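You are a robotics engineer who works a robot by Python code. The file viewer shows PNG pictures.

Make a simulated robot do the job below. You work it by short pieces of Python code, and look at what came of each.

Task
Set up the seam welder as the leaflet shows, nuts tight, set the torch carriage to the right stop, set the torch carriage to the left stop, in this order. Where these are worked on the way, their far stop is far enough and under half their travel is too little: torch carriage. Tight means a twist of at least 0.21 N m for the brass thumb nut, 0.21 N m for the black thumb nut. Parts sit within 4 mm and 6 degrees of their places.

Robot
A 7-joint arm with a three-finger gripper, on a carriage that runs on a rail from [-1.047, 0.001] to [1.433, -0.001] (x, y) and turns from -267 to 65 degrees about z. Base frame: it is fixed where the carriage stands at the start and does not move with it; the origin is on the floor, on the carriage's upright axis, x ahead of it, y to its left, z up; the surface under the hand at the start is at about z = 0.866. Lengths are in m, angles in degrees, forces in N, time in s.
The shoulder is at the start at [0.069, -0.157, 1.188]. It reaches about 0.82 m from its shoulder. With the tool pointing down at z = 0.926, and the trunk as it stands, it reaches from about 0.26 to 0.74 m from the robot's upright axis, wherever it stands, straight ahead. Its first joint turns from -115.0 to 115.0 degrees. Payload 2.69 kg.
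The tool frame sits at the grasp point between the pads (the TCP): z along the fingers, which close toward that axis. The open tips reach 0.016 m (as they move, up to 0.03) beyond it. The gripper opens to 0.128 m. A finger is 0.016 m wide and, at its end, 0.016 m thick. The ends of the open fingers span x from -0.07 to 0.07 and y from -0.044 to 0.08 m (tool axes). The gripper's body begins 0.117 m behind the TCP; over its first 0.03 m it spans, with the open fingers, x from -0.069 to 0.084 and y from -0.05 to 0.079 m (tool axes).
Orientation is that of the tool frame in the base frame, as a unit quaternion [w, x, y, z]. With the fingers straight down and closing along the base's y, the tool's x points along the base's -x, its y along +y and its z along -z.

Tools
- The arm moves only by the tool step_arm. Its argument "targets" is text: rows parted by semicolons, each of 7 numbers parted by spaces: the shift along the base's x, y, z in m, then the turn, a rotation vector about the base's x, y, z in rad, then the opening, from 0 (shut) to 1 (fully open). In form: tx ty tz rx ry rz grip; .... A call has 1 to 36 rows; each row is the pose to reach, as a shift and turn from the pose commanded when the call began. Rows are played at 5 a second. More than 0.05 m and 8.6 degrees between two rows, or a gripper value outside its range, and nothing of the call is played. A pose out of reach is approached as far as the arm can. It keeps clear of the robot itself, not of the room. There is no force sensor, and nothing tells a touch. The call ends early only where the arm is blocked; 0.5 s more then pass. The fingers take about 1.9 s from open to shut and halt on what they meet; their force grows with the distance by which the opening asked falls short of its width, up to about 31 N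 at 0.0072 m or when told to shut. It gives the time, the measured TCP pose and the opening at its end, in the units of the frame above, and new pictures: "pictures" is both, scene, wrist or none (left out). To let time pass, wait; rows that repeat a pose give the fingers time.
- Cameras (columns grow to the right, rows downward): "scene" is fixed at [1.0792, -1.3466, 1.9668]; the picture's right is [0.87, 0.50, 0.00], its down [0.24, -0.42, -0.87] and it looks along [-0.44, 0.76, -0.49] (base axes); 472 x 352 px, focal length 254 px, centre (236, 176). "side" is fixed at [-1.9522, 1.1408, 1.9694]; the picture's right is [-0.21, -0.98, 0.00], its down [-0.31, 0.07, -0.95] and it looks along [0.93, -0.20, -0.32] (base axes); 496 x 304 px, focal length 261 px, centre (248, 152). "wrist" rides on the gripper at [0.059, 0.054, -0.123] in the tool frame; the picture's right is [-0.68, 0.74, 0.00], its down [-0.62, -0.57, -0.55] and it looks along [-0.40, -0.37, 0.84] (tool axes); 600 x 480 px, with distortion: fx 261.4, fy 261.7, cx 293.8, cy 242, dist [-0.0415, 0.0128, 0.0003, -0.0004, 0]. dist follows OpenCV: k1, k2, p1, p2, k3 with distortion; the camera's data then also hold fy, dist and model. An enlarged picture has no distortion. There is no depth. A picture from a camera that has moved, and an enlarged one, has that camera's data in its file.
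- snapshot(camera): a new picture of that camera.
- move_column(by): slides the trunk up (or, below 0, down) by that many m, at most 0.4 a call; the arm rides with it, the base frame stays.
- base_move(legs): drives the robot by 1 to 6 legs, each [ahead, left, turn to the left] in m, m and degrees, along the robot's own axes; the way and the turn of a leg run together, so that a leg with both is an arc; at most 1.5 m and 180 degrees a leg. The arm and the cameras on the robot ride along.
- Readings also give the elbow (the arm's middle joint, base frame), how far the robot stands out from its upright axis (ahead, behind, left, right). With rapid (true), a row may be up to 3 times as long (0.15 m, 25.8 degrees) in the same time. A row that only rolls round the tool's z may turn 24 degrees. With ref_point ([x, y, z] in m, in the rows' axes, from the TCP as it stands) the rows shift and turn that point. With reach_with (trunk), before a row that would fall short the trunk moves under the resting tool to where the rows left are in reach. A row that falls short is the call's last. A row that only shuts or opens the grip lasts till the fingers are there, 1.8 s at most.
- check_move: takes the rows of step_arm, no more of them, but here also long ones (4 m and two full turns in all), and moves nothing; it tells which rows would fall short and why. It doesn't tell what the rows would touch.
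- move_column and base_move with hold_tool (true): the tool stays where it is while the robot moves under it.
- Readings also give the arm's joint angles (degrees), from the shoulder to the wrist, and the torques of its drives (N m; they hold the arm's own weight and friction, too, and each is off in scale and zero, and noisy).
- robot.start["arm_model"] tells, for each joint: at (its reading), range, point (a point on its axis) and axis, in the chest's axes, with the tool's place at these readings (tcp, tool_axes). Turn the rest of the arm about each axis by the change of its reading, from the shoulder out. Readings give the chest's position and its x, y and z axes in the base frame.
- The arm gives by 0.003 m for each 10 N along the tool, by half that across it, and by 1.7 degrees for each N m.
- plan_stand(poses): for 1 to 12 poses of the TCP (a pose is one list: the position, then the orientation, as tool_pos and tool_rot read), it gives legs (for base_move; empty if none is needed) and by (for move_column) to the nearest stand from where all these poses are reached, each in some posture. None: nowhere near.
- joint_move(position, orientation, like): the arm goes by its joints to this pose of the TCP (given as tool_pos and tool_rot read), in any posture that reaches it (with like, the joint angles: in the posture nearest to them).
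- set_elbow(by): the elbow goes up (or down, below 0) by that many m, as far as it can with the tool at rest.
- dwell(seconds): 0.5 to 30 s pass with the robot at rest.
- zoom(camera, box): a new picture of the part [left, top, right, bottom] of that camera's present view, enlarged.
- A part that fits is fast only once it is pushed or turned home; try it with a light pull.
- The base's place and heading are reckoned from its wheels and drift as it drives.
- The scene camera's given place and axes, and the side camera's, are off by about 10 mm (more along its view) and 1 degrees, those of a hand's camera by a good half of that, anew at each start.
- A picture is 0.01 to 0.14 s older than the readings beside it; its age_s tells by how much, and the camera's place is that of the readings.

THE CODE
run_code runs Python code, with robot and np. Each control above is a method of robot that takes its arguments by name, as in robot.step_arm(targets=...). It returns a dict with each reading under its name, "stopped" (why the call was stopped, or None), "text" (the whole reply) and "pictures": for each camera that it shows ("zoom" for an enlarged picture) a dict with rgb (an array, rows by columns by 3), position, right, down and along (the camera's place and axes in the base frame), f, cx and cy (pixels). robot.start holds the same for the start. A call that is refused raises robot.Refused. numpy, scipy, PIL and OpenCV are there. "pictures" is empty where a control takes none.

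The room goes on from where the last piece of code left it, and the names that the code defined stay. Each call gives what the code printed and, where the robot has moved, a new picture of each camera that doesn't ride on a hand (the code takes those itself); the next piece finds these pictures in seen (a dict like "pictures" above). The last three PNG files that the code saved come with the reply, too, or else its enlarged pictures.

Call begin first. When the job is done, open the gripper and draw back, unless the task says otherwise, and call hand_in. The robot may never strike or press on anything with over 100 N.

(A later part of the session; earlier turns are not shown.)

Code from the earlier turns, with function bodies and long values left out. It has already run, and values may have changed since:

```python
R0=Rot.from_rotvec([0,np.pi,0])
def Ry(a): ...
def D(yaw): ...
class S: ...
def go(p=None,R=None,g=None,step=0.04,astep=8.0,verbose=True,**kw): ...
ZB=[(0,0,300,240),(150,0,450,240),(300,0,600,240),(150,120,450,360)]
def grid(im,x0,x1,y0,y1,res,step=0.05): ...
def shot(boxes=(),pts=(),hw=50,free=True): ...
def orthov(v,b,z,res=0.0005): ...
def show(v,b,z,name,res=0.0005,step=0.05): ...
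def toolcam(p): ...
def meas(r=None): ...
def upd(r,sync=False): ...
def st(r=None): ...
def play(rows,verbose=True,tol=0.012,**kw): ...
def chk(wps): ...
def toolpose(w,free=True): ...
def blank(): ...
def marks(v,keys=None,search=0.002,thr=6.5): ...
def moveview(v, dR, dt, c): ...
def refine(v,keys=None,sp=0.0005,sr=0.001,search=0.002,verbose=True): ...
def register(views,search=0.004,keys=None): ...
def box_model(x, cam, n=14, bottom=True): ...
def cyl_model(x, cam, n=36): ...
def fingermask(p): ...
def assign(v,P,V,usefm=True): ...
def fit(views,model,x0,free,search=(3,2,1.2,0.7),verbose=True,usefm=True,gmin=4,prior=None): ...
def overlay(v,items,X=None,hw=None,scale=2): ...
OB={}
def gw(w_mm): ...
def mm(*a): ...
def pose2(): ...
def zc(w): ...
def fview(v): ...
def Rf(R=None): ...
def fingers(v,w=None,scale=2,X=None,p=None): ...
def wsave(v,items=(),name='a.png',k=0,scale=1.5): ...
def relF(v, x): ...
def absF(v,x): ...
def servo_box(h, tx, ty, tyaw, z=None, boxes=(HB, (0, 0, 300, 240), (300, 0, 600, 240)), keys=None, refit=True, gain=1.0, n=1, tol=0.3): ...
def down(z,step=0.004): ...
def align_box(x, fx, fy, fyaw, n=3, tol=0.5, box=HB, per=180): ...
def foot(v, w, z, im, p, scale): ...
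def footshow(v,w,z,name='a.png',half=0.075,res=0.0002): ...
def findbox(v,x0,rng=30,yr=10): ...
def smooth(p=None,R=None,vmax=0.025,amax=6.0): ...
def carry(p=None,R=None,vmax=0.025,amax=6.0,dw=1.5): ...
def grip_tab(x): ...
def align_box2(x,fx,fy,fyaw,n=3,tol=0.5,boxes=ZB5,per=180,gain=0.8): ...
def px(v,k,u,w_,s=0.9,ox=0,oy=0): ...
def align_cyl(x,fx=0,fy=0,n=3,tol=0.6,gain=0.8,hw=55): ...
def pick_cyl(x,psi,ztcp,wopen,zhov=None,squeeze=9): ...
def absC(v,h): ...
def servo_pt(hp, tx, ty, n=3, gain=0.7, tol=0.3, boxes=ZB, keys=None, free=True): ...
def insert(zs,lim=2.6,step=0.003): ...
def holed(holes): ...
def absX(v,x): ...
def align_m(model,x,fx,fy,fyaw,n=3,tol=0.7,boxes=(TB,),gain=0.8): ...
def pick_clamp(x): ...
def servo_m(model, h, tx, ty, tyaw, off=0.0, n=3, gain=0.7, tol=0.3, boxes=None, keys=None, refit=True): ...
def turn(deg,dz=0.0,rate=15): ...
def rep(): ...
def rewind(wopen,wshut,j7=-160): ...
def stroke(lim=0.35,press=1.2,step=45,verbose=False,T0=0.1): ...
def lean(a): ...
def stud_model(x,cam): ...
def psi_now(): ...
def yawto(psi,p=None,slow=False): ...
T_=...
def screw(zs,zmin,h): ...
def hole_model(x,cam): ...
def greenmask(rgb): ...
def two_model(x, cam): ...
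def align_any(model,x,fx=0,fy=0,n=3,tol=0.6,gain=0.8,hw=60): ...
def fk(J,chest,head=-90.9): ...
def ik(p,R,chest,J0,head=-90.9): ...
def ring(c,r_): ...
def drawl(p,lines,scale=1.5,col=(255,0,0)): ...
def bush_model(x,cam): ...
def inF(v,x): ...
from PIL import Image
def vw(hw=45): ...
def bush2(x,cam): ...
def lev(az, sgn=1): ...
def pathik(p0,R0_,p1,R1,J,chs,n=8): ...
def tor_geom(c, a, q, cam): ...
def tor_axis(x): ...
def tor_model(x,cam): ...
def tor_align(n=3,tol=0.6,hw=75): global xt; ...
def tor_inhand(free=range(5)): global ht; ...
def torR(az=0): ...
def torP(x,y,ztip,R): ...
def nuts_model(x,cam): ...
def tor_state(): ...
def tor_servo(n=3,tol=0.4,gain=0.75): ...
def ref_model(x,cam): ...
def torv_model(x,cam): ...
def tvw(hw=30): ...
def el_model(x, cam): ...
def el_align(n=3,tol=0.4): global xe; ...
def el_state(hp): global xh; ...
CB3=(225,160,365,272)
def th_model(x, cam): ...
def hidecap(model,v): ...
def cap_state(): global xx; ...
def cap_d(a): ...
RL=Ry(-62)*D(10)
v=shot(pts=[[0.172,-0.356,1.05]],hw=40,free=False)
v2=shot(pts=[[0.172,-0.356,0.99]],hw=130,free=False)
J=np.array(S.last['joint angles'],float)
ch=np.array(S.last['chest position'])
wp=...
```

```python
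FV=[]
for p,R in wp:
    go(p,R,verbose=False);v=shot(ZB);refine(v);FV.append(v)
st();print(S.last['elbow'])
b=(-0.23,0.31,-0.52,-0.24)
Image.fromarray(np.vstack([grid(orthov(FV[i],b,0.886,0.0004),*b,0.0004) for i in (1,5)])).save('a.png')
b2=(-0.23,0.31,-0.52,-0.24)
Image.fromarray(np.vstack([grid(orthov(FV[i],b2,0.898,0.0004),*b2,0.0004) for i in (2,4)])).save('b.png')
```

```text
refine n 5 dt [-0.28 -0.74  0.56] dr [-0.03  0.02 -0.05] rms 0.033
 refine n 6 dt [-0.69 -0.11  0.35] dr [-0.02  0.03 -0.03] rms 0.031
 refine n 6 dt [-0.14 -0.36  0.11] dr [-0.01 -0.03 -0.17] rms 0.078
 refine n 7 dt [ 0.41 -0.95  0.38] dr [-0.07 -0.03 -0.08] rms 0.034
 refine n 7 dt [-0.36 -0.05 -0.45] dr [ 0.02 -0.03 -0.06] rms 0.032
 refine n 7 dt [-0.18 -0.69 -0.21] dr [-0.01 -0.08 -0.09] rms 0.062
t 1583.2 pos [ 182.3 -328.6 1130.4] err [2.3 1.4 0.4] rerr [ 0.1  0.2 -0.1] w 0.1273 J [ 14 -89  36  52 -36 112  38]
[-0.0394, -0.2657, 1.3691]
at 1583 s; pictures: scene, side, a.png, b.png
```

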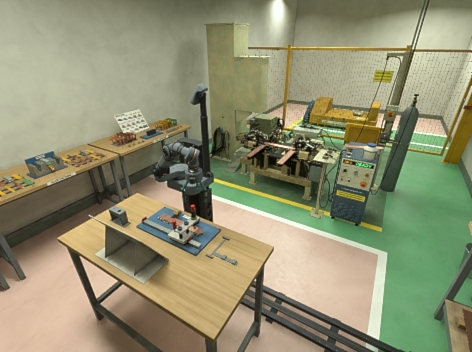

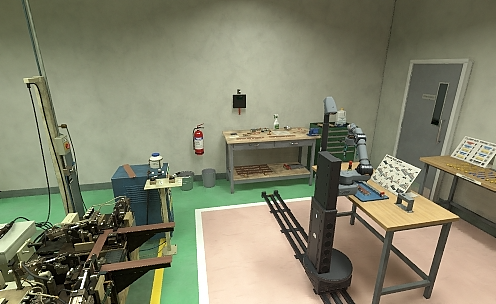

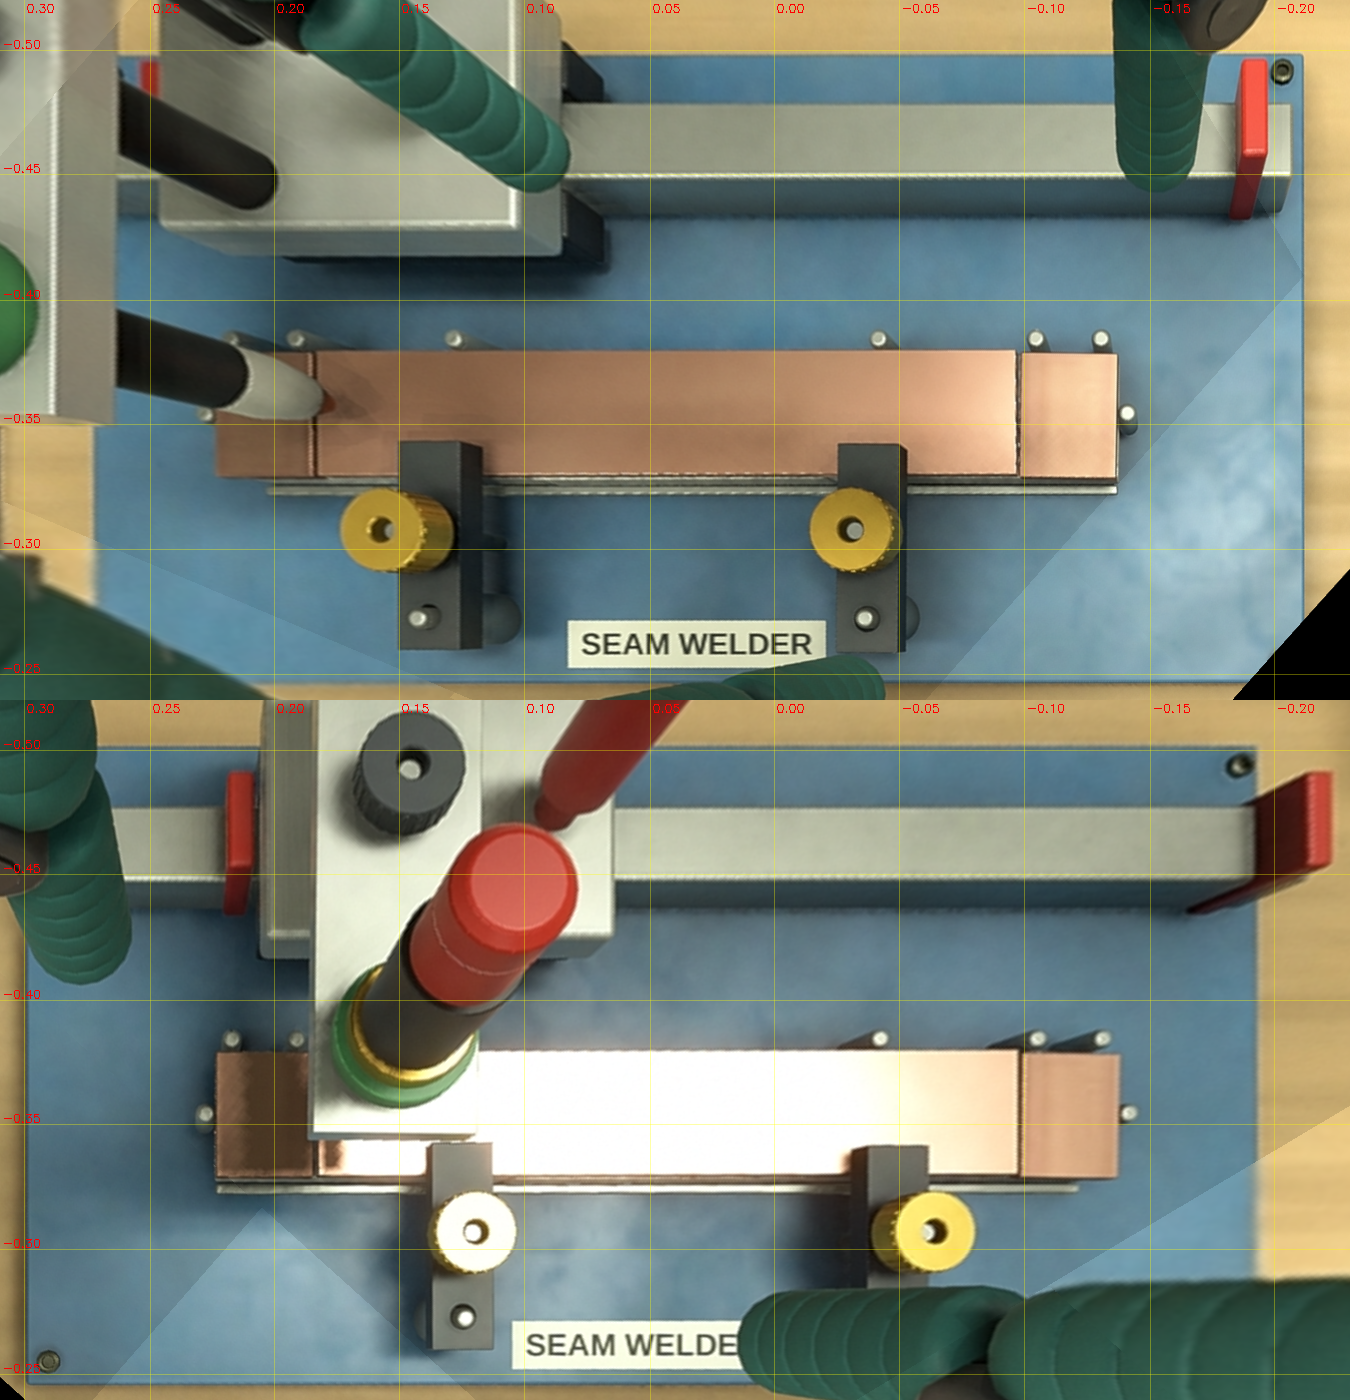

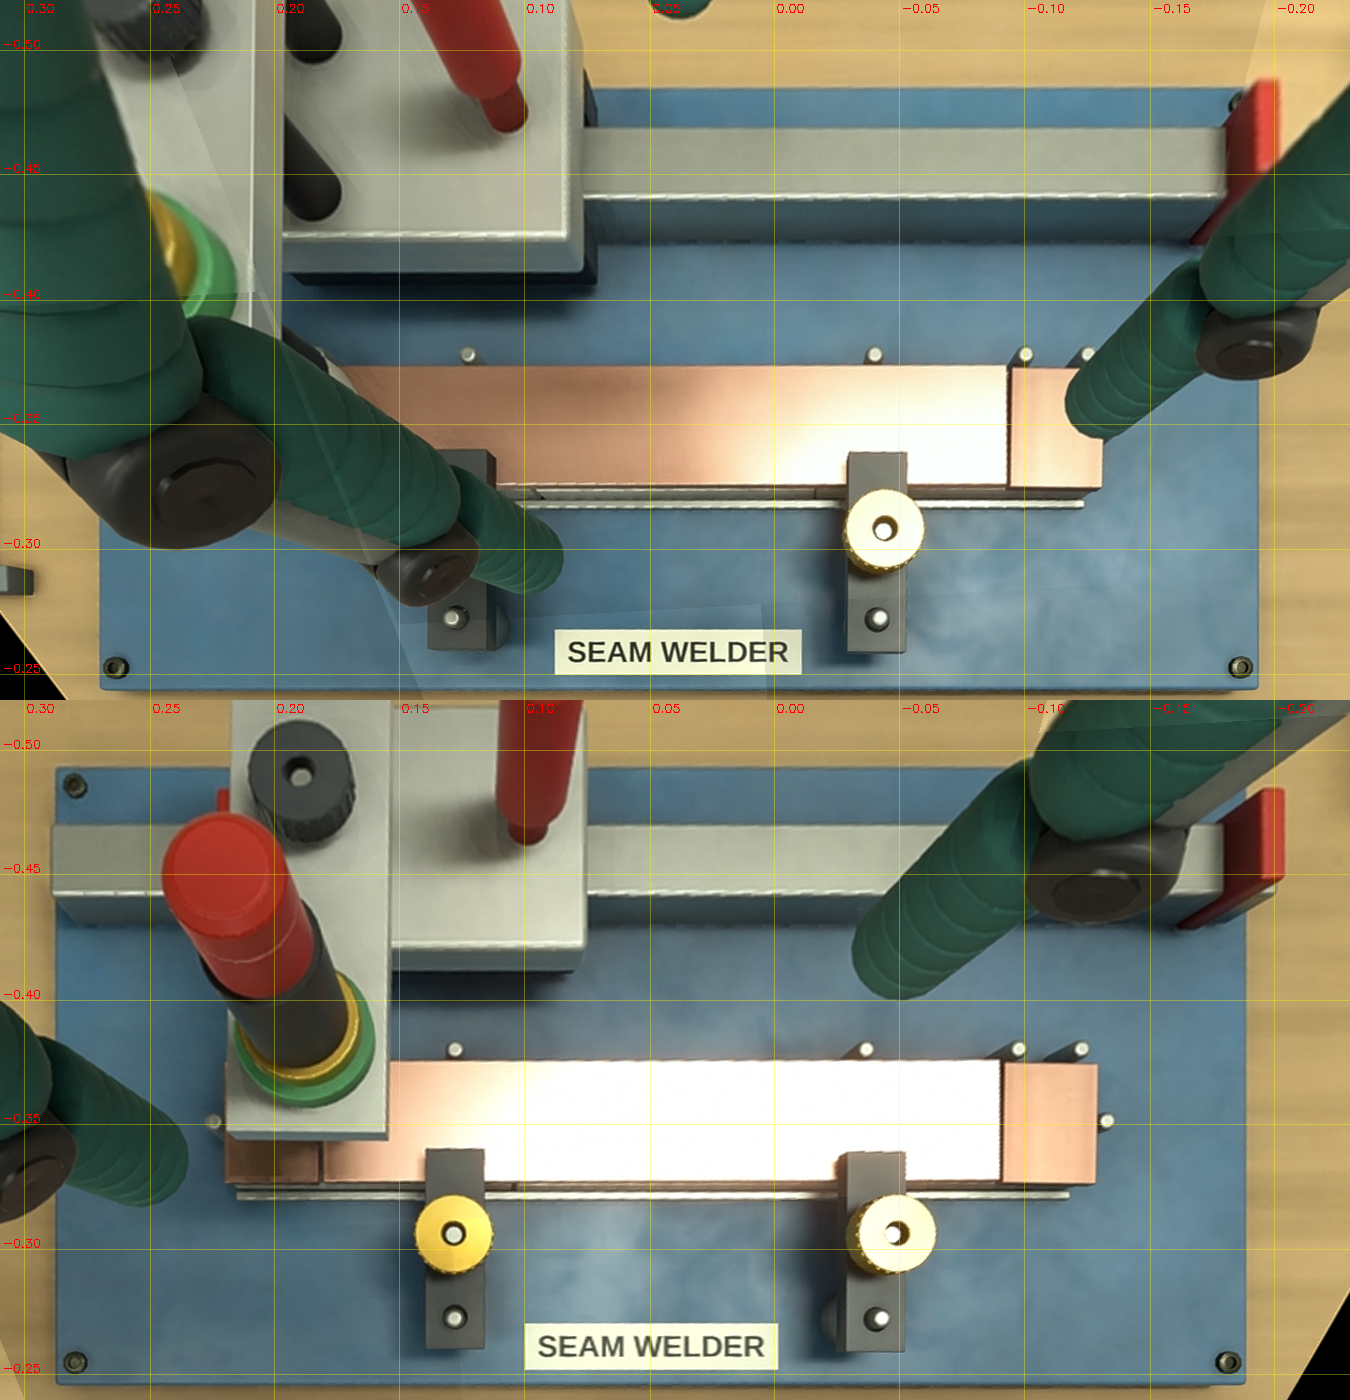

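```python
chk([(mm(100,-459,1130),D(-30)),(mm(100,-459,1000),D(-30)),(mm(-30,-459,1000),D(-30)),(mm(-168,-459,1000),D(-30)),(mm(-30,-459,1000),D(-30)),(mm(104,-459,1000),D(-30))])
go(mm(130,-400,1140),D(-60),g=gw(44),verbose=False);go(mm(98,-460,1130),D(-30),verbose=False);go(mm(98,-460,1055),step=0.015)
def hd_model(x,cam):
    P,T,V=cyl_model(np.r_[x[:5],0,0,0],cam);V[:108]=False;return P,T,V
xd=np.array([100.5,-459.5,992,13,45,0,0,0.])
v=shot(ZB,pts=[[0.1005,-0.4595,0.98]],hw=50,free=False);v['Z']=[v['Z'][-1]]+v['Z'][:-1];refine(v)
wsave(v,[(cyl_model,xd)],'a.png',0,1.5);Image.fromarray(v['W']['rgb']).save('b.png')
```

```text
every row is in reach
t 1587.2 pos [ 100.3 -459.2 1054.2] err [ 2.3  0.8 -0.8] rerr [0.1 0.1 0. ] w 0.0434 J [ 26 -81  40  64 -27  91 -33]
 refine n 2 dt [-0.73 -0.96  0.24] dr [-0.02  0.03 -0.02] rms 0.028
at 1587 s; pictures: scene, side, a.png, b.png
```

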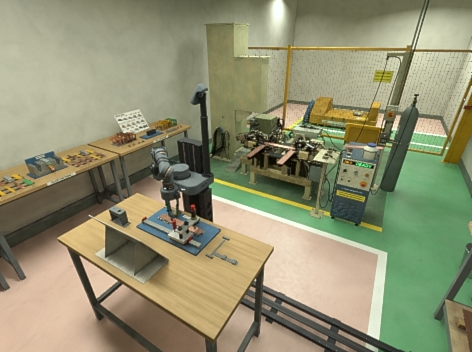

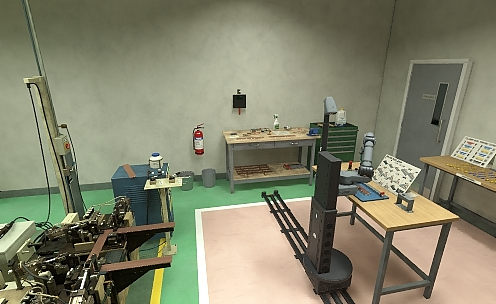

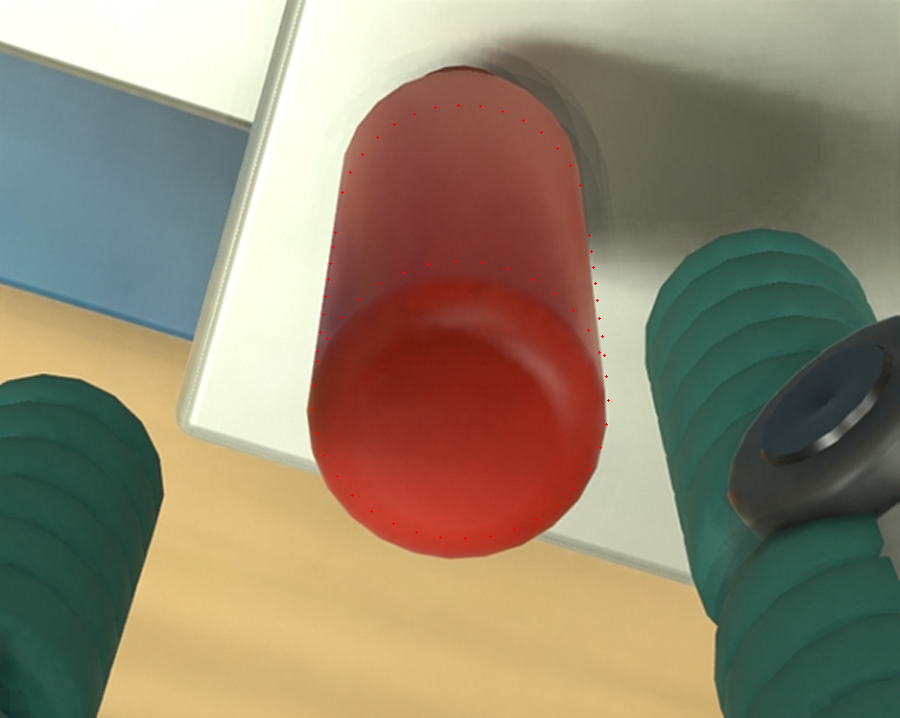

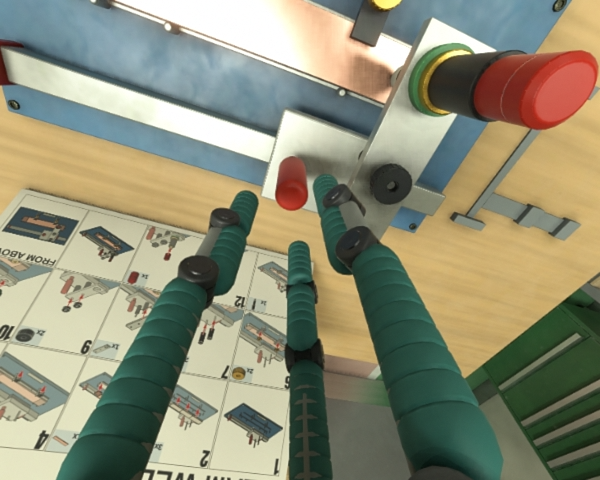

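```python
xd[2]=996;xd[4]=60
down(1025,0.01);down(1003,0.006)
def hd_F():
    v=shot([CB3],free=False);h=np.r_[0,0,xd[2]-v['tt'][2]*1000,13,60,0,0,0];h=fit([fview(v)],cyl_model,h,[0,1],search=(2,1,0.6),verbose=False);d=(v['Rt']*R0.inv()).apply([h[0],h[1],0]);print('handle off',np.round(d[:2],2),'tcp',np.round(v['tt']*1000,1));return v,h,d
for i in range(2):
    v,h,d=hd_F()
    if np.linalg.norm(d)<0.7: break
    go(S.p+d*0.7/1000,verbose=False)
go(g=gw(30),verbose=False);go(g=gw(20.5));v,h,d=hd_F()
x_left0=v['tt'][0]*1000;p_left=S.p.copy();print(S.last['joint torques'])
def slide(dx,vmax=0.012):
    r=carry(S.p+[dx/1000,0,0],vmax=vmax);R_,t_=pose2();print('cmd x %.1f'%(S.p[0]*1000),'tcp',np.round(t_*1000,1),'err',np.round((t_-S.p)*1000,1),'tq',r['joint torques'],'w',r['gripper_width'],r['stopped']);return (t_-S.p)*1000
slide(-10,0.005);slide(-50)
Image.fromarray(robot.snapshot(camera='wrist')['pictures']['wrist']['rgb']).resize((1200,960)).save('a.png')
```

```text
cmd z 1025.0 tcp [  99.3 -460.1 1025.2] dz 0.2 tq [-16.75, -4.75] w 0.0434
cmd z 1003.0 tcp [  99.5 -460.2 1003.8] dz 0.8 tq [-16.76, -4.84] w 0.0434
handle off [0.91 0.27] tcp [  99.5 -460.2 1003.8]
handle off [0.79 0.28] tcp [  99.6 -460.1 1004.1]
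t 1591.7 pos [  99.7 -459.9 1003.7] err [ 0.5 -0.3  0.7] rerr [ 0.1 -0.  -0.1] w 0.0259 J [ 30 -86  45  66 -23  81 -29]
handle off [0.17 0.5 ] tcp [ 101.  -459.7 1003.3]
[0.02, 1.23, -16.58, -4.81, 0.2, 0.04, 0.07]
cmd x 89.2 tcp [  93.6 -459.7 1004.1] err [ 4.4 -0.1  1.1] tq [1.31, 2.15, -16.15, -3.71, -0.37, 0.7, 0.03] w 0.0259 None
cmd x 39.2 tcp [  43.6 -460.3 1002.9] err [ 4.4 -0.6 -0.1] tq [1.36, 2.13, -15.46, -3.55, -0.32, 0.95, 0.13] w 0.0259 None
at 1595 s; pictures: scene, side, a.png
```

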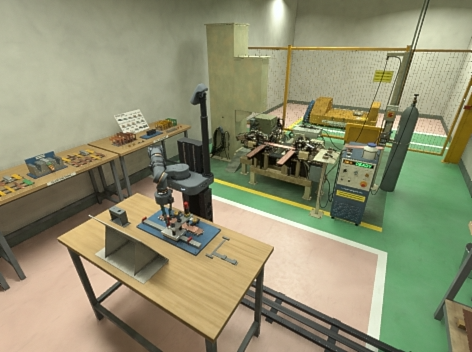

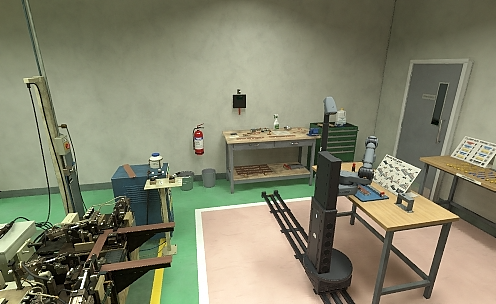

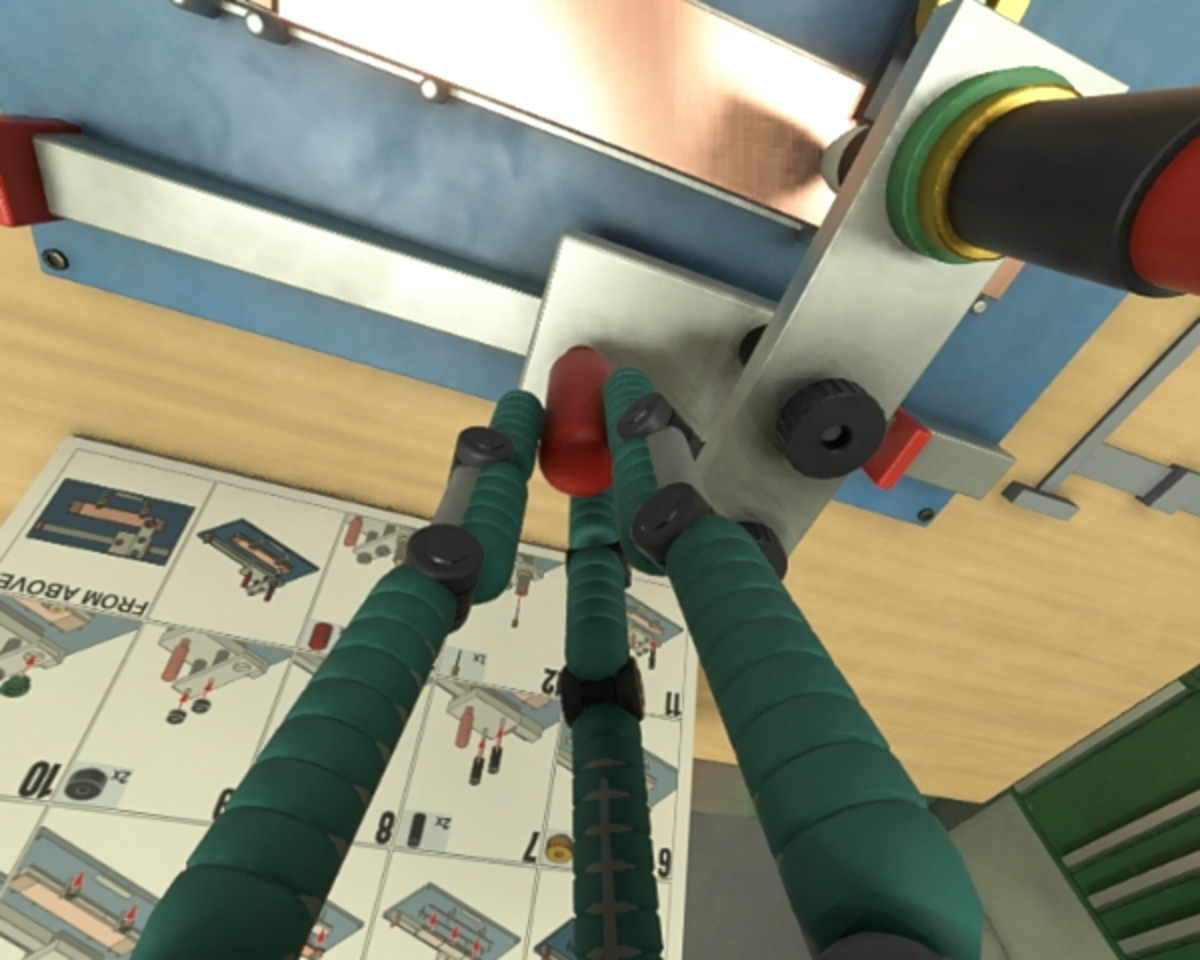

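```python
for dx in (-60,-60,-55,-18): e=slide(dx)
base_e=e[0];tq0=np.array(S.last['joint torques'])
for i in range(8):
    e=slide(-2.5,0.003)
    tq=np.array(S.last['joint torques'])
    if e[0]>base_e+2.5 or np.linalg.norm((tq-tq0)[:2])>4: break
v=shot(ZB,pts=[[-0.185,-0.455,0.905]],hw=60,free=False)
Image.fromarray(v['W']['rgb']).resize((1200,960)).save('a.png');Image.fromarray(v['Z'][-1]['rgb']).save('b.png')
zz=robot.zoom(camera='side',box=[362,180,402,205])['pictures']['zoom']['rgb'];Image.fromarray(zz).resize((992,608),Image.BICUBIC).save('c.png')
```

```text
cmd x -20.8 tcp [ -16.8 -459.6 1002.8] err [ 4.   0.1 -0.2] tq [1.13, 2.76, -14.82, -3.7, -0.78, 0.71, 0.15] w 0.0259 None
cmd x -80.8 tcp [ -76.3 -459.2 1003.5] err [4.5 0.4 0.5] tq [1.87, 2.61, -14.27, -3.44, -0.74, 0.54, 0.11] w 0.0259 None
cmd x -135.8 tcp [-131.8 -459.1 1003.1] err [4.  0.5 0.1] tq [1.53, 2.51, -14.01, -3.13, -0.56, 0.81, 0.14] w 0.0259 None
cmd x -153.8 tcp [-149.9 -460.1 1003.5] err [ 3.9 -0.5  0.5] tq [1.63, 2.52, -13.55, -2.99, -0.77, 0.44, 0.29] w 0.0259 None
cmd x -156.3 tcp [-151.6 -459.6 1003.3] err [ 4.7 -0.   0.3] tq [1.99, 2.44, -14.2, -3.34, -0.76, 0.34, 0.25] w 0.0259 None
cmd x -158.8 tcp [-154.7 -459.4 1003.1] err [4.1 0.2 0.1] tq [1.67, 2.62, -14.31, -3.33, -0.76, 0.38, 0.2] w 0.0259 None
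cmd x -161.3 tcp [-157.  -460.1 1003.3] err [ 4.3 -0.5  0.3] tq [1.72, 2.3, -14.21, -3.53, -0.71, 0.38, 0.18] w 0.0259 None
cmd x -163.8 tcp [-158.2 -460.1 1004.3] err [ 5.7 -0.4  1.3] tq [2.19, 2.64, -14.33, -3.17, -0.9, 0.47, 0.11] w 0.0259 None
cmd x -166.3 tcp [-158.2 -460.  1004.3] err [ 8.1 -0.4  1.3] tq [3.61, 4.64, -14.12, -2.6, -1.78, 0.68, 0.09] w 0.0259 None
at 1605 s; pictures: scene, side, a.png, b.png, c.png
```

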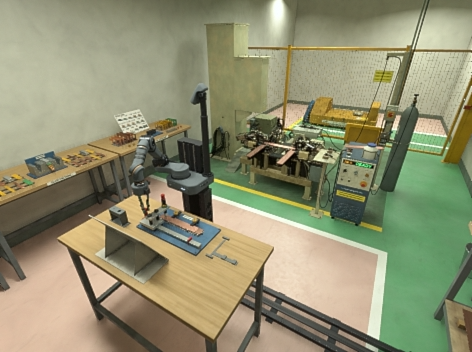

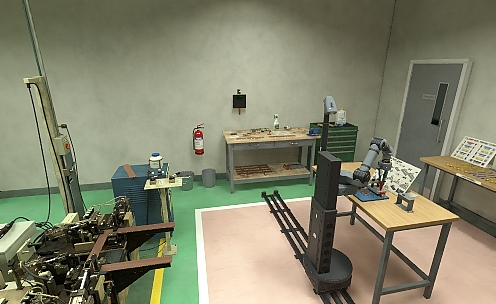

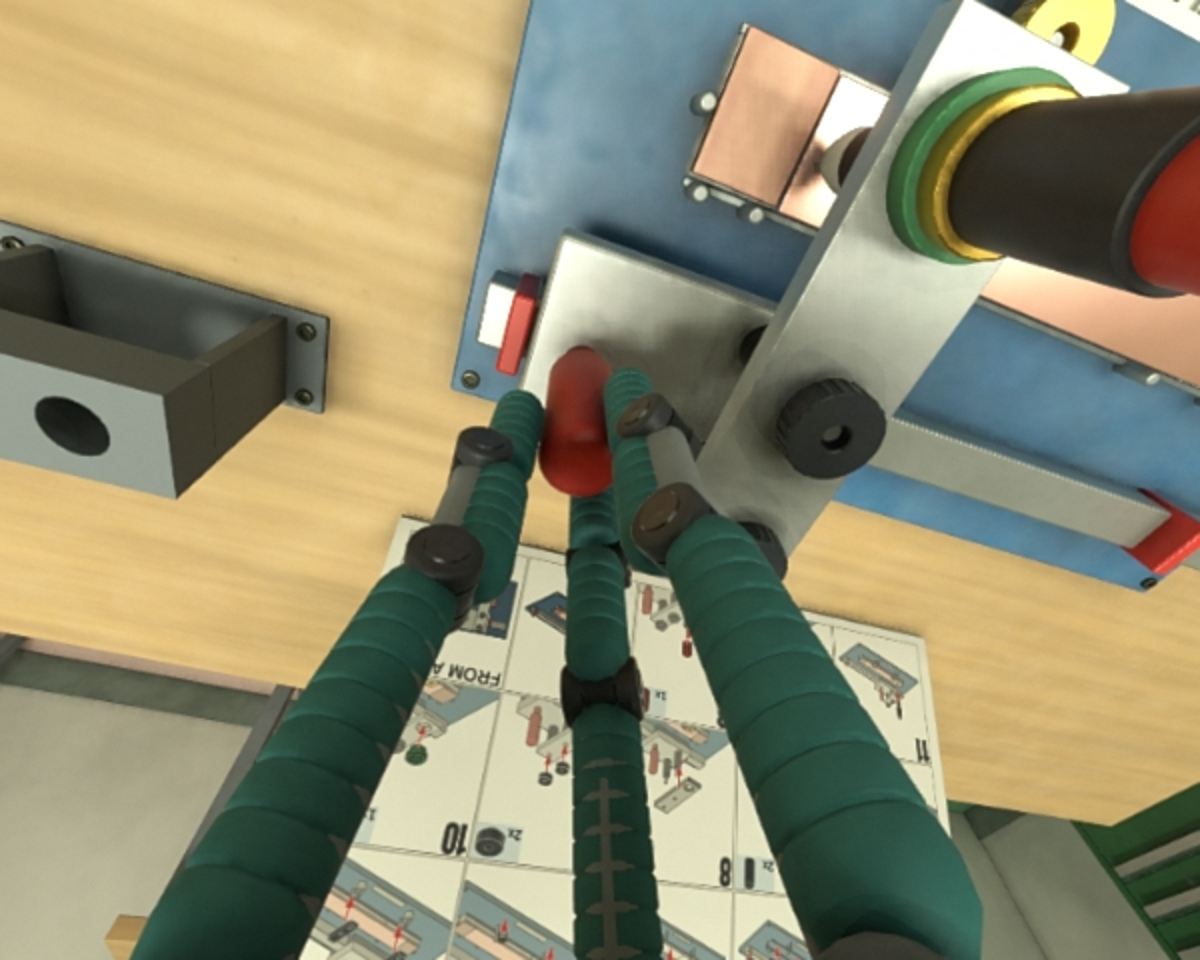

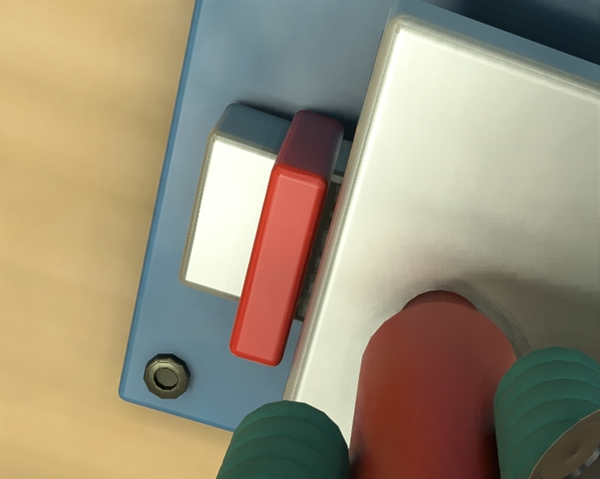

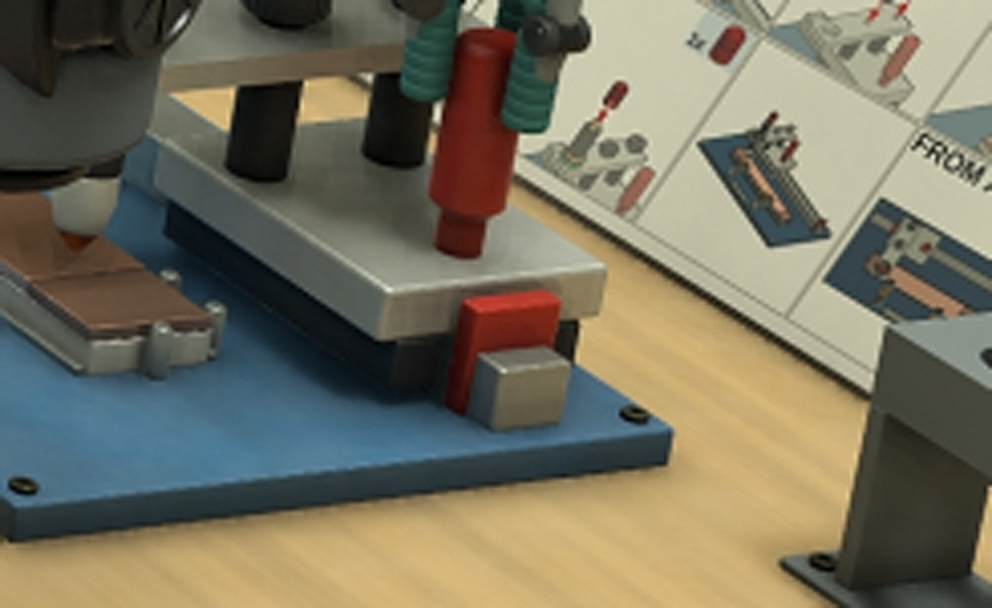

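```python
e=slide(-2.0,0.003)
robot.dwell(seconds=1)
e=slide(3.5,0.003)
go(g=gw(44));go(S.p+[0,0,0.06],step=0.012,verbose=False)
robot.dwell(seconds=2)
v=shot(ZB,pts=[[-0.175,-0.455,0.93]],hw=70,free=False);v['Z']=[v['Z'][-1]]+v['Z'][:-1];refine(v)
xr_=fit([v],cyl_model,np.array([-158.5,-459.5,996,13,60,0,0,0.]),[0,1],search=(3,2,1,0.6))
wsave(v,[(cyl_model,xr_)],'a.png',0,1.5);Image.fromarray(v['W']['rgb']).save('b.png')
```

```text
cmd x -168.3 tcp [-158.3 -460.  1003.4] err [10.  -0.4  0.4] tq [5.18, 5.96, -13.48, -2.39, -2.8, 0.71, 0.13] w 0.0259 None
cmd x -164.8 tcp [-158.3 -460.  1003.4] err [ 6.5 -0.4  0.4] tq [2.31, 4.33, -13.6, -3.68, -1.55, 0.56, 0.2] w 0.0259 None
t 1607.5 pos [-162.9 -459.9 1004.4] err [ 1.9 -0.3  1.4] rerr [-0.1 -0.1  0.3] w 0.0441 J [  72 -100   32   92  -18   65  -51]
 refine n 6 dt [-0.33 -0.51 -0.29] dr [-0.02  0.02 -0.17] rms 0.068
[-158.29 -459.55  996.     13.     60.      0.      0.      0.  ] n 65 med 0.05
at 1611 s; pictures: scene, side, a.png, b.png
```

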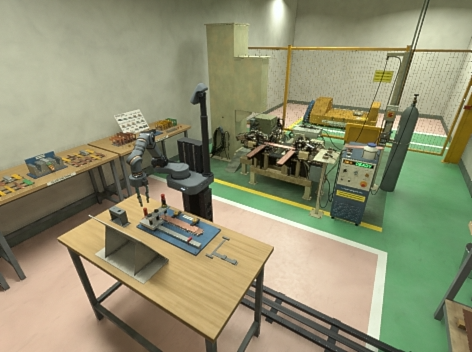

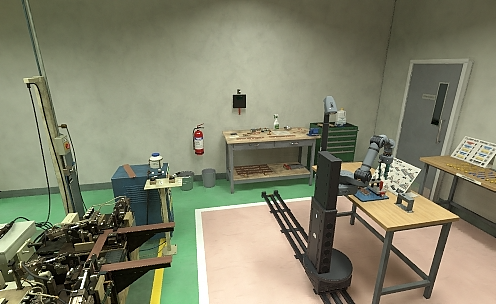

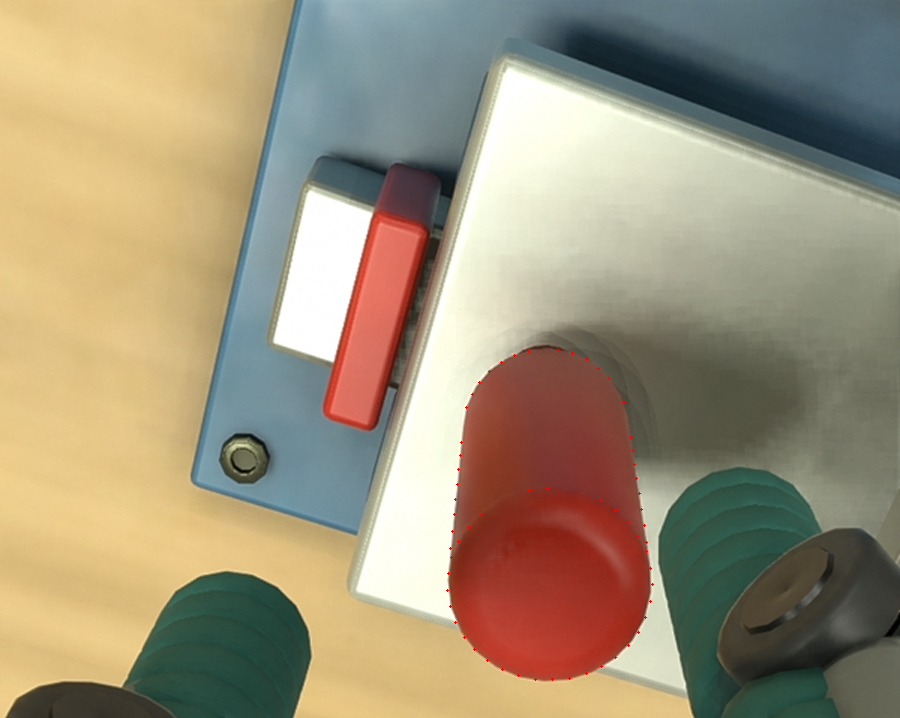

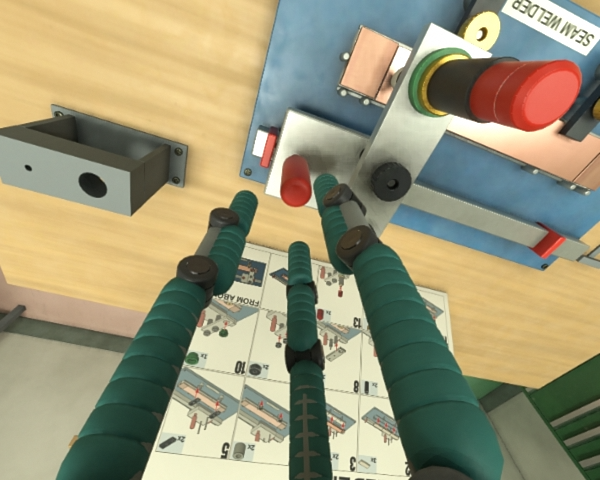

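```python
go(S.p+[0.004,0,0],verbose=False)
down(1025,0.01);down(1003,0.006)
for i in range(2):
    v,h,d=hd_F()
    if np.linalg.norm(d)<0.7: break
    go(S.p+d*0.7/1000,verbose=False)
go(g=gw(30),verbose=False);go(g=gw(20.5));v,h,d=hd_F()
slide(10,0.005)
for dx in (60,60,60,45): e=slide(dx)
e=slide(93-(S.p[0]*1000+e[0]),0.008)
base_e=e[0];tq0=np.array(S.last['joint torques']);xs=[]
for i in range(9):
    e=slide(2.5,0.003);tq=np.array(S.last['joint torques'])
    if e[0]<base_e-3.5 or np.linalg.norm((tq-tq0)[:2])>4.5: break
Image.fromarray(robot.snapshot(camera='wrist')['pictures']['wrist']['rgb']).save('a.png')
zz=robot.zoom(camera='scene',box=[165,205,215,245])['pictures']['zoom']['rgb'];Image.fromarray(zz).resize((944,704),Image.BICUBIC).save('c.png')
```

```text
cmd z 1025.0 tcp [-159.4 -458.5 1025.3] dz 0.3 tq [-13.41, -4.84] w 0.0441
cmd z 1003.0 tcp [-158.4 -459.3 1004.1] dz 1.1 tq [-14.42, -4.27] w 0.0441
handle off [ 0.55 -0.17] tcp [-158.4 -459.3 1004.1]
t 1615.6 pos [-158.2 -458.7 1003.2] err [2.6 1.  0.2] rerr [-0.1 -0.1  0.3] w 0.0255 J [ 70 -98  31  93 -18  66 -51]
handle off [0.08 0.46] tcp [-158.1 -459.8 1004.4]
cmd x -150.8 tcp [-152.8 -459.3 1004.3] err [-2.   0.3  1.3] tq [-1.27, -0.2, -13.89, -4.81, 1.12, 0.01, 0.12] w 0.0255 None
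cmd x -90.8 tcp [ -91.7 -459.3 1003.4] err [-0.8  0.3  0.4] tq [-1.66, -0.2, -14.6, -5.23, 1.03, -0.23, 0.08] w 0.0255 None
cmd x -30.8 tcp [ -31.2 -459.9 1003.6] err [-0.4 -0.3  0.6] tq [-1.18, -0.21, -15.7, -5.43, 1.05, -0.18, 0.15] w 0.0255 None
cmd x 29.2 tcp [  28.4 -459.3 1003.3] err [-0.8  0.3  0.3] tq [-1.63, 0.55, -15.57, -5.74, 0.95, -0.31, 0.04] w 0.0255 None
cmd x 74.2 tcp [  73.  -460.5 1003.7] err [-1.1 -0.9  0.7] tq [-1.57, 0.41, -16.18, -5.59, 0.95, -0.45, -0.02] w 0.0255 None
cmd x 94.1 tcp [  93.2 -459.6 1003.5] err [-0.9  0.1  0.5] tq [-1.66, 0.61, -16.45, -6.06, 0.62, -0.66, 0.01] w 0.0255 None
cmd x 96.6 tcp [  95.3 -459.6 1003.4] err [-1.3  0.1  0.4] tq [-1.77, 0.63, -16.15, -5.75, 0.91, -0.51, 0.0] w 0.0255 None
cmd x 99.1 tcp [  97.6 -459.4 1003.7] err [-1.6  0.2  0.7] tq [-1.72, 0.53, -16.4, -5.52, 0.93, -0.52, 0.04] w 0.0255 None
cmd x 101.6 tcp [ 101.1 -460.1 1003. ] err [-0.5 -0.5  0. ] tq [-1.81, -0.14, -16.55, -5.4, 0.97, -0.5, 0.05] w 0.0255 None
cmd x 104.1 tcp [ 102.  -459.  1004.8] err [-2.1  0.6  1.8] tq [-2.29, -0.57, -17.0, -6.06, 1.15, -0.86, 0.06] w 0.0255 None
cmd x 106.6 tcp [ 101.3 -459.1 1004.3] err [-5.3  0.5  1.3] tq [-4.18, -0.88, -17.13, -7.83, 1.85, -1.53, 0.16] w 0.0255 None
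at 1628 s; pictures: scene, side, a.png, c.png
```

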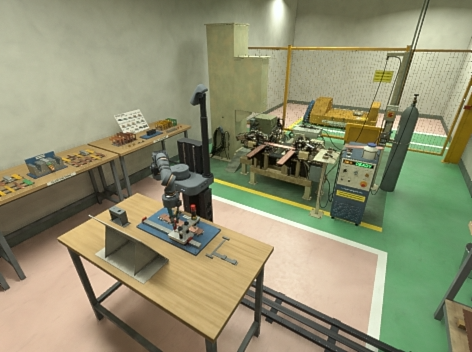

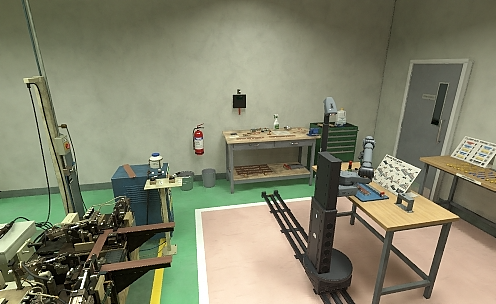

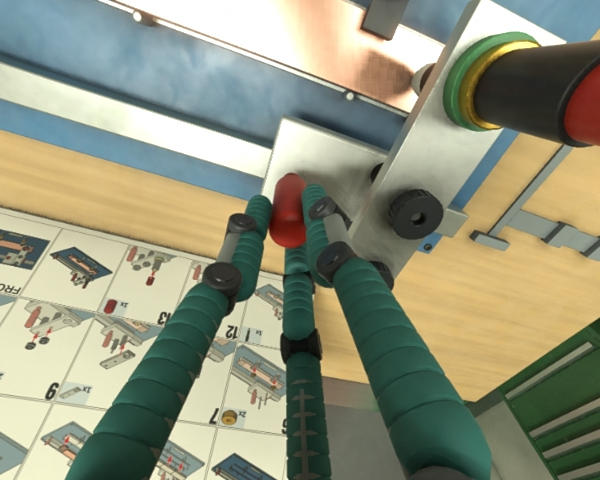

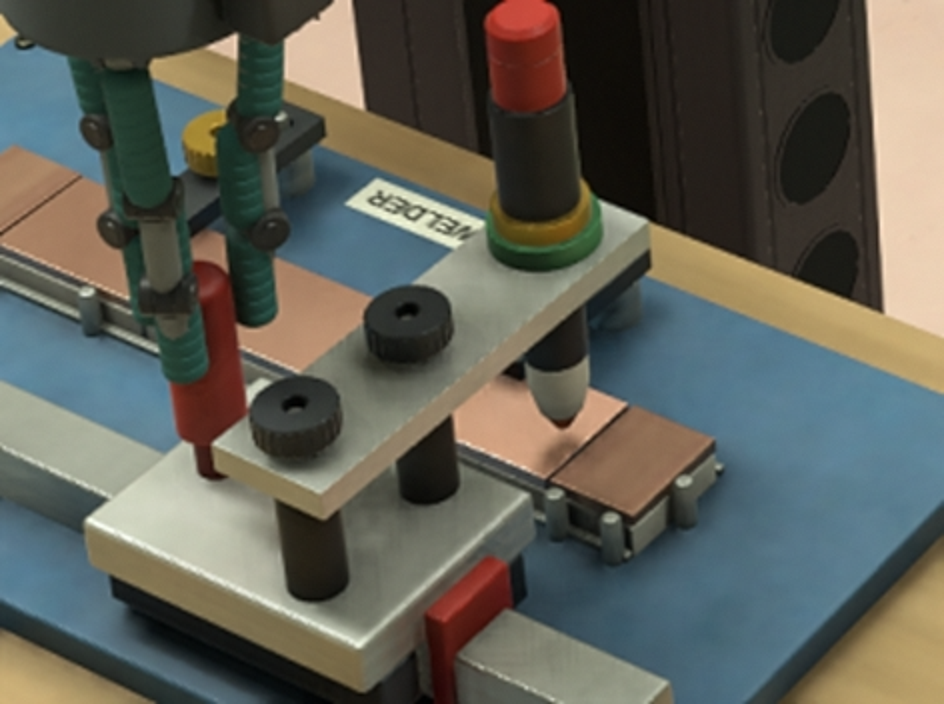

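```python
slide(-2.0,0.003)
go(g=gw(44));go(S.p+[-0.003,0,0.06],step=0.012,verbose=False)
robot.dwell(seconds=2)
v=shot(ZB,pts=[[0.1005,-0.4595,0.98]],hw=50,free=False);v['Z']=[v['Z'][-1]]+v['Z'][:-1];refine(v)
xl_=fit([v],cyl_model,np.array([101.3,-459.5,996,13,60,0,0,0.]),[0,1],search=(3,2,1,0.6))
go(np.r_[S.p[:2],1.14],step=0.02,verbose=False);go(g=1,verbose=False)
go(mm(170,-356,1140),D(-90),verbose=False);KV=[tvw(60)]
go(mm(170,-356,1140),D(0),verbose=False);KV.append(tvw(60))
xk=fit(KV,cyl_model,np.array([173,-356,1073,13,30,0,0,0]),[0,1,2,4,6,7],search=(2,1,0.6))
Image.fromarray(np.hstack([wsave(v,[(cyl_model,xk)],None,0,1.2) for v in KV])).save('a.png')
go(mm(0,-330,1150),D(-45),verbose=False);v=shot(ZB);refine(v)
b=(-0.23,0.31,-0.52,-0.24);Image.fromarray(grid(orthov(v,b,0.886,0.0004),*b,0.0004)).save('b.png');st()
```

```text
cmd x 104.6 tcp [ 101.3 -459.2 1004.3] err [-3.3  0.4  1.3] tq [-2.4, -0.8, -16.86, -6.19, 1.37, -1.15, 0.06] w 0.0255 None
t 1629.7 pos [ 106.  -458.5 1003.7] err [1.4 1.1 0.7] rerr [-0.1  0.   0.4] w 0.044 J [ 29 -85  45  66 -24  82 -29]
 refine n 2 dt [-0.43 -0.6   0.51] dr [-0.01  0.03 -0.04] rms 0.037
[ 101.41 -459.33  996.     13.     60.      0.      0.      0.  ] n 61 med 0.07
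 refine n 3 dt [ 0.3  -0.37  0.18] dr [-0.03 -0.02 -0.1 ] rms 0.048
 refine n 3 dt [ 0.24 -0.19 -0.15] dr [-0.01 -0.01 -0.16] rms 0.047
[ 173.23 -356.27 1073.16   13.     29.95    0.      0.1    -0.1 ] n 134 med 0.07
 refine n 7 dt [-0.43 -0.76  0.12] dr [-0.04  0.02 -0.06] rms 0.028
t 1642.5 pos [   3.1 -328.6 1149.7] err [ 3.1  1.4 -0.3] rerr [-0.4  0.   0.1] w 0.1273 J [  44 -107   14   84  -30   98  -12]
at 1643 s; pictures: scene, side, a.png, b.png
```

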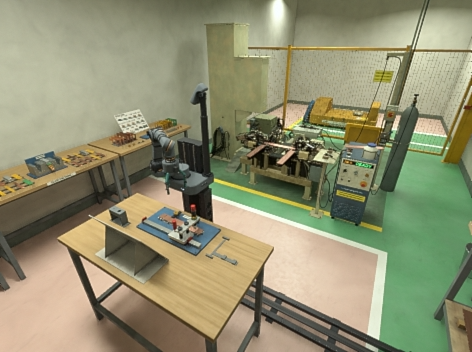

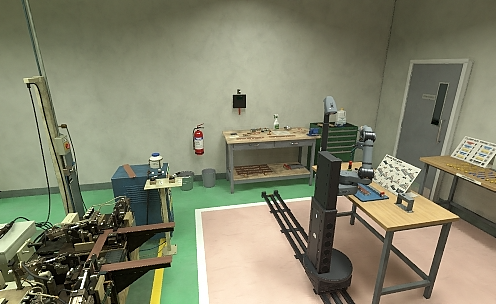

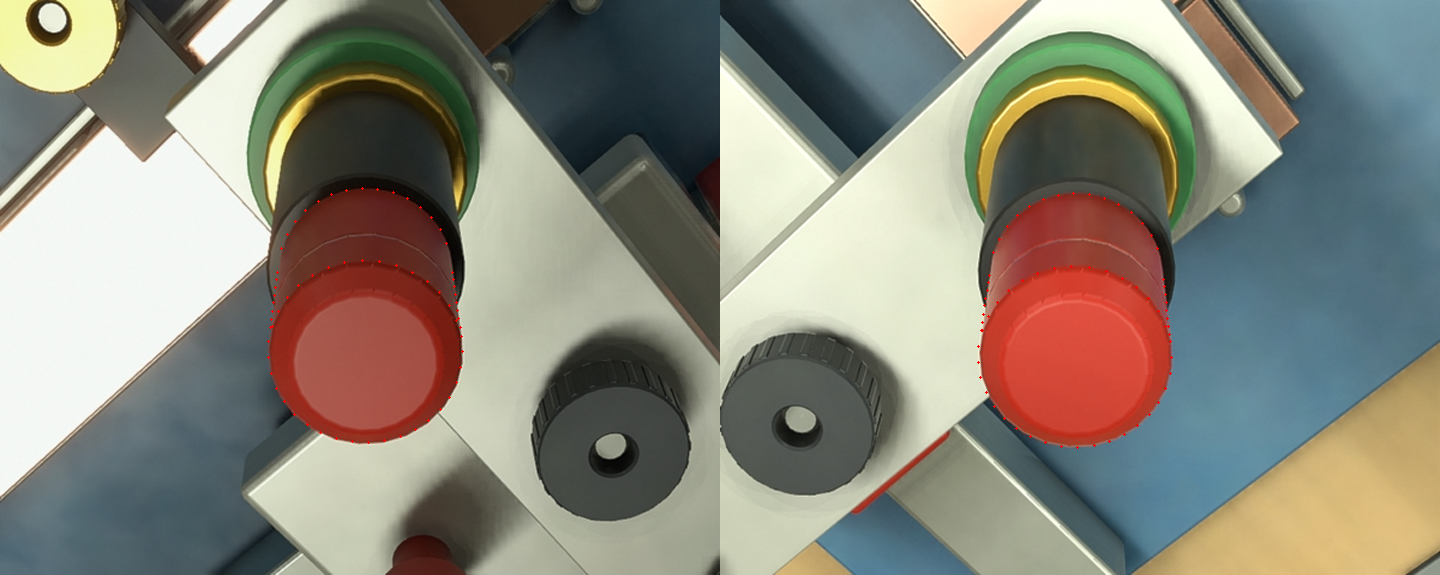

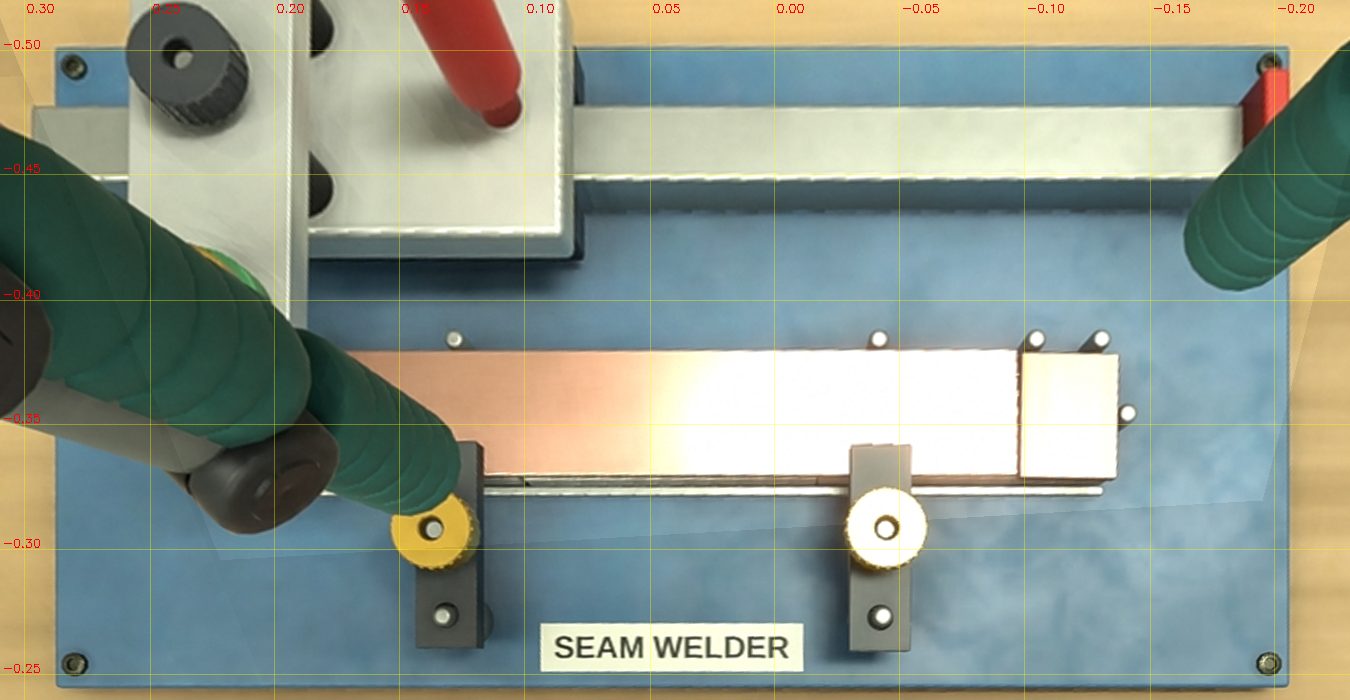

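```python
t=chk([(mm(-120,-360,1210),D(-45))])
if 'every row' in t: go(mm(-120,-360,1210),D(-45))
robot.dwell(seconds=2)
zz=robot.zoom(camera='scene',box=[95,185,255,305])['pictures']['zoom']['rgb'];Image.fromarray(zz).resize((1180,880),Image.BICUBIC).save('a.png')
zz=robot.zoom(camera='scene',box=[138,198,222,260])['pictures']['zoom']['rgb'];Image.fromarray(zz).resize((1180,880),Image.BICUBIC).save('b.png')
```

```text
every row is in reach
t 1643.9 pos [-117.6 -359.8 1212.2] err [2.4 0.2 2.2] rerr [-0.1 -0.1  0.3] w 0.1273 J [ 49 -94   2  86 -37 112 -38]
at 1646 s; pictures: scene, side, a.png, b.png
```

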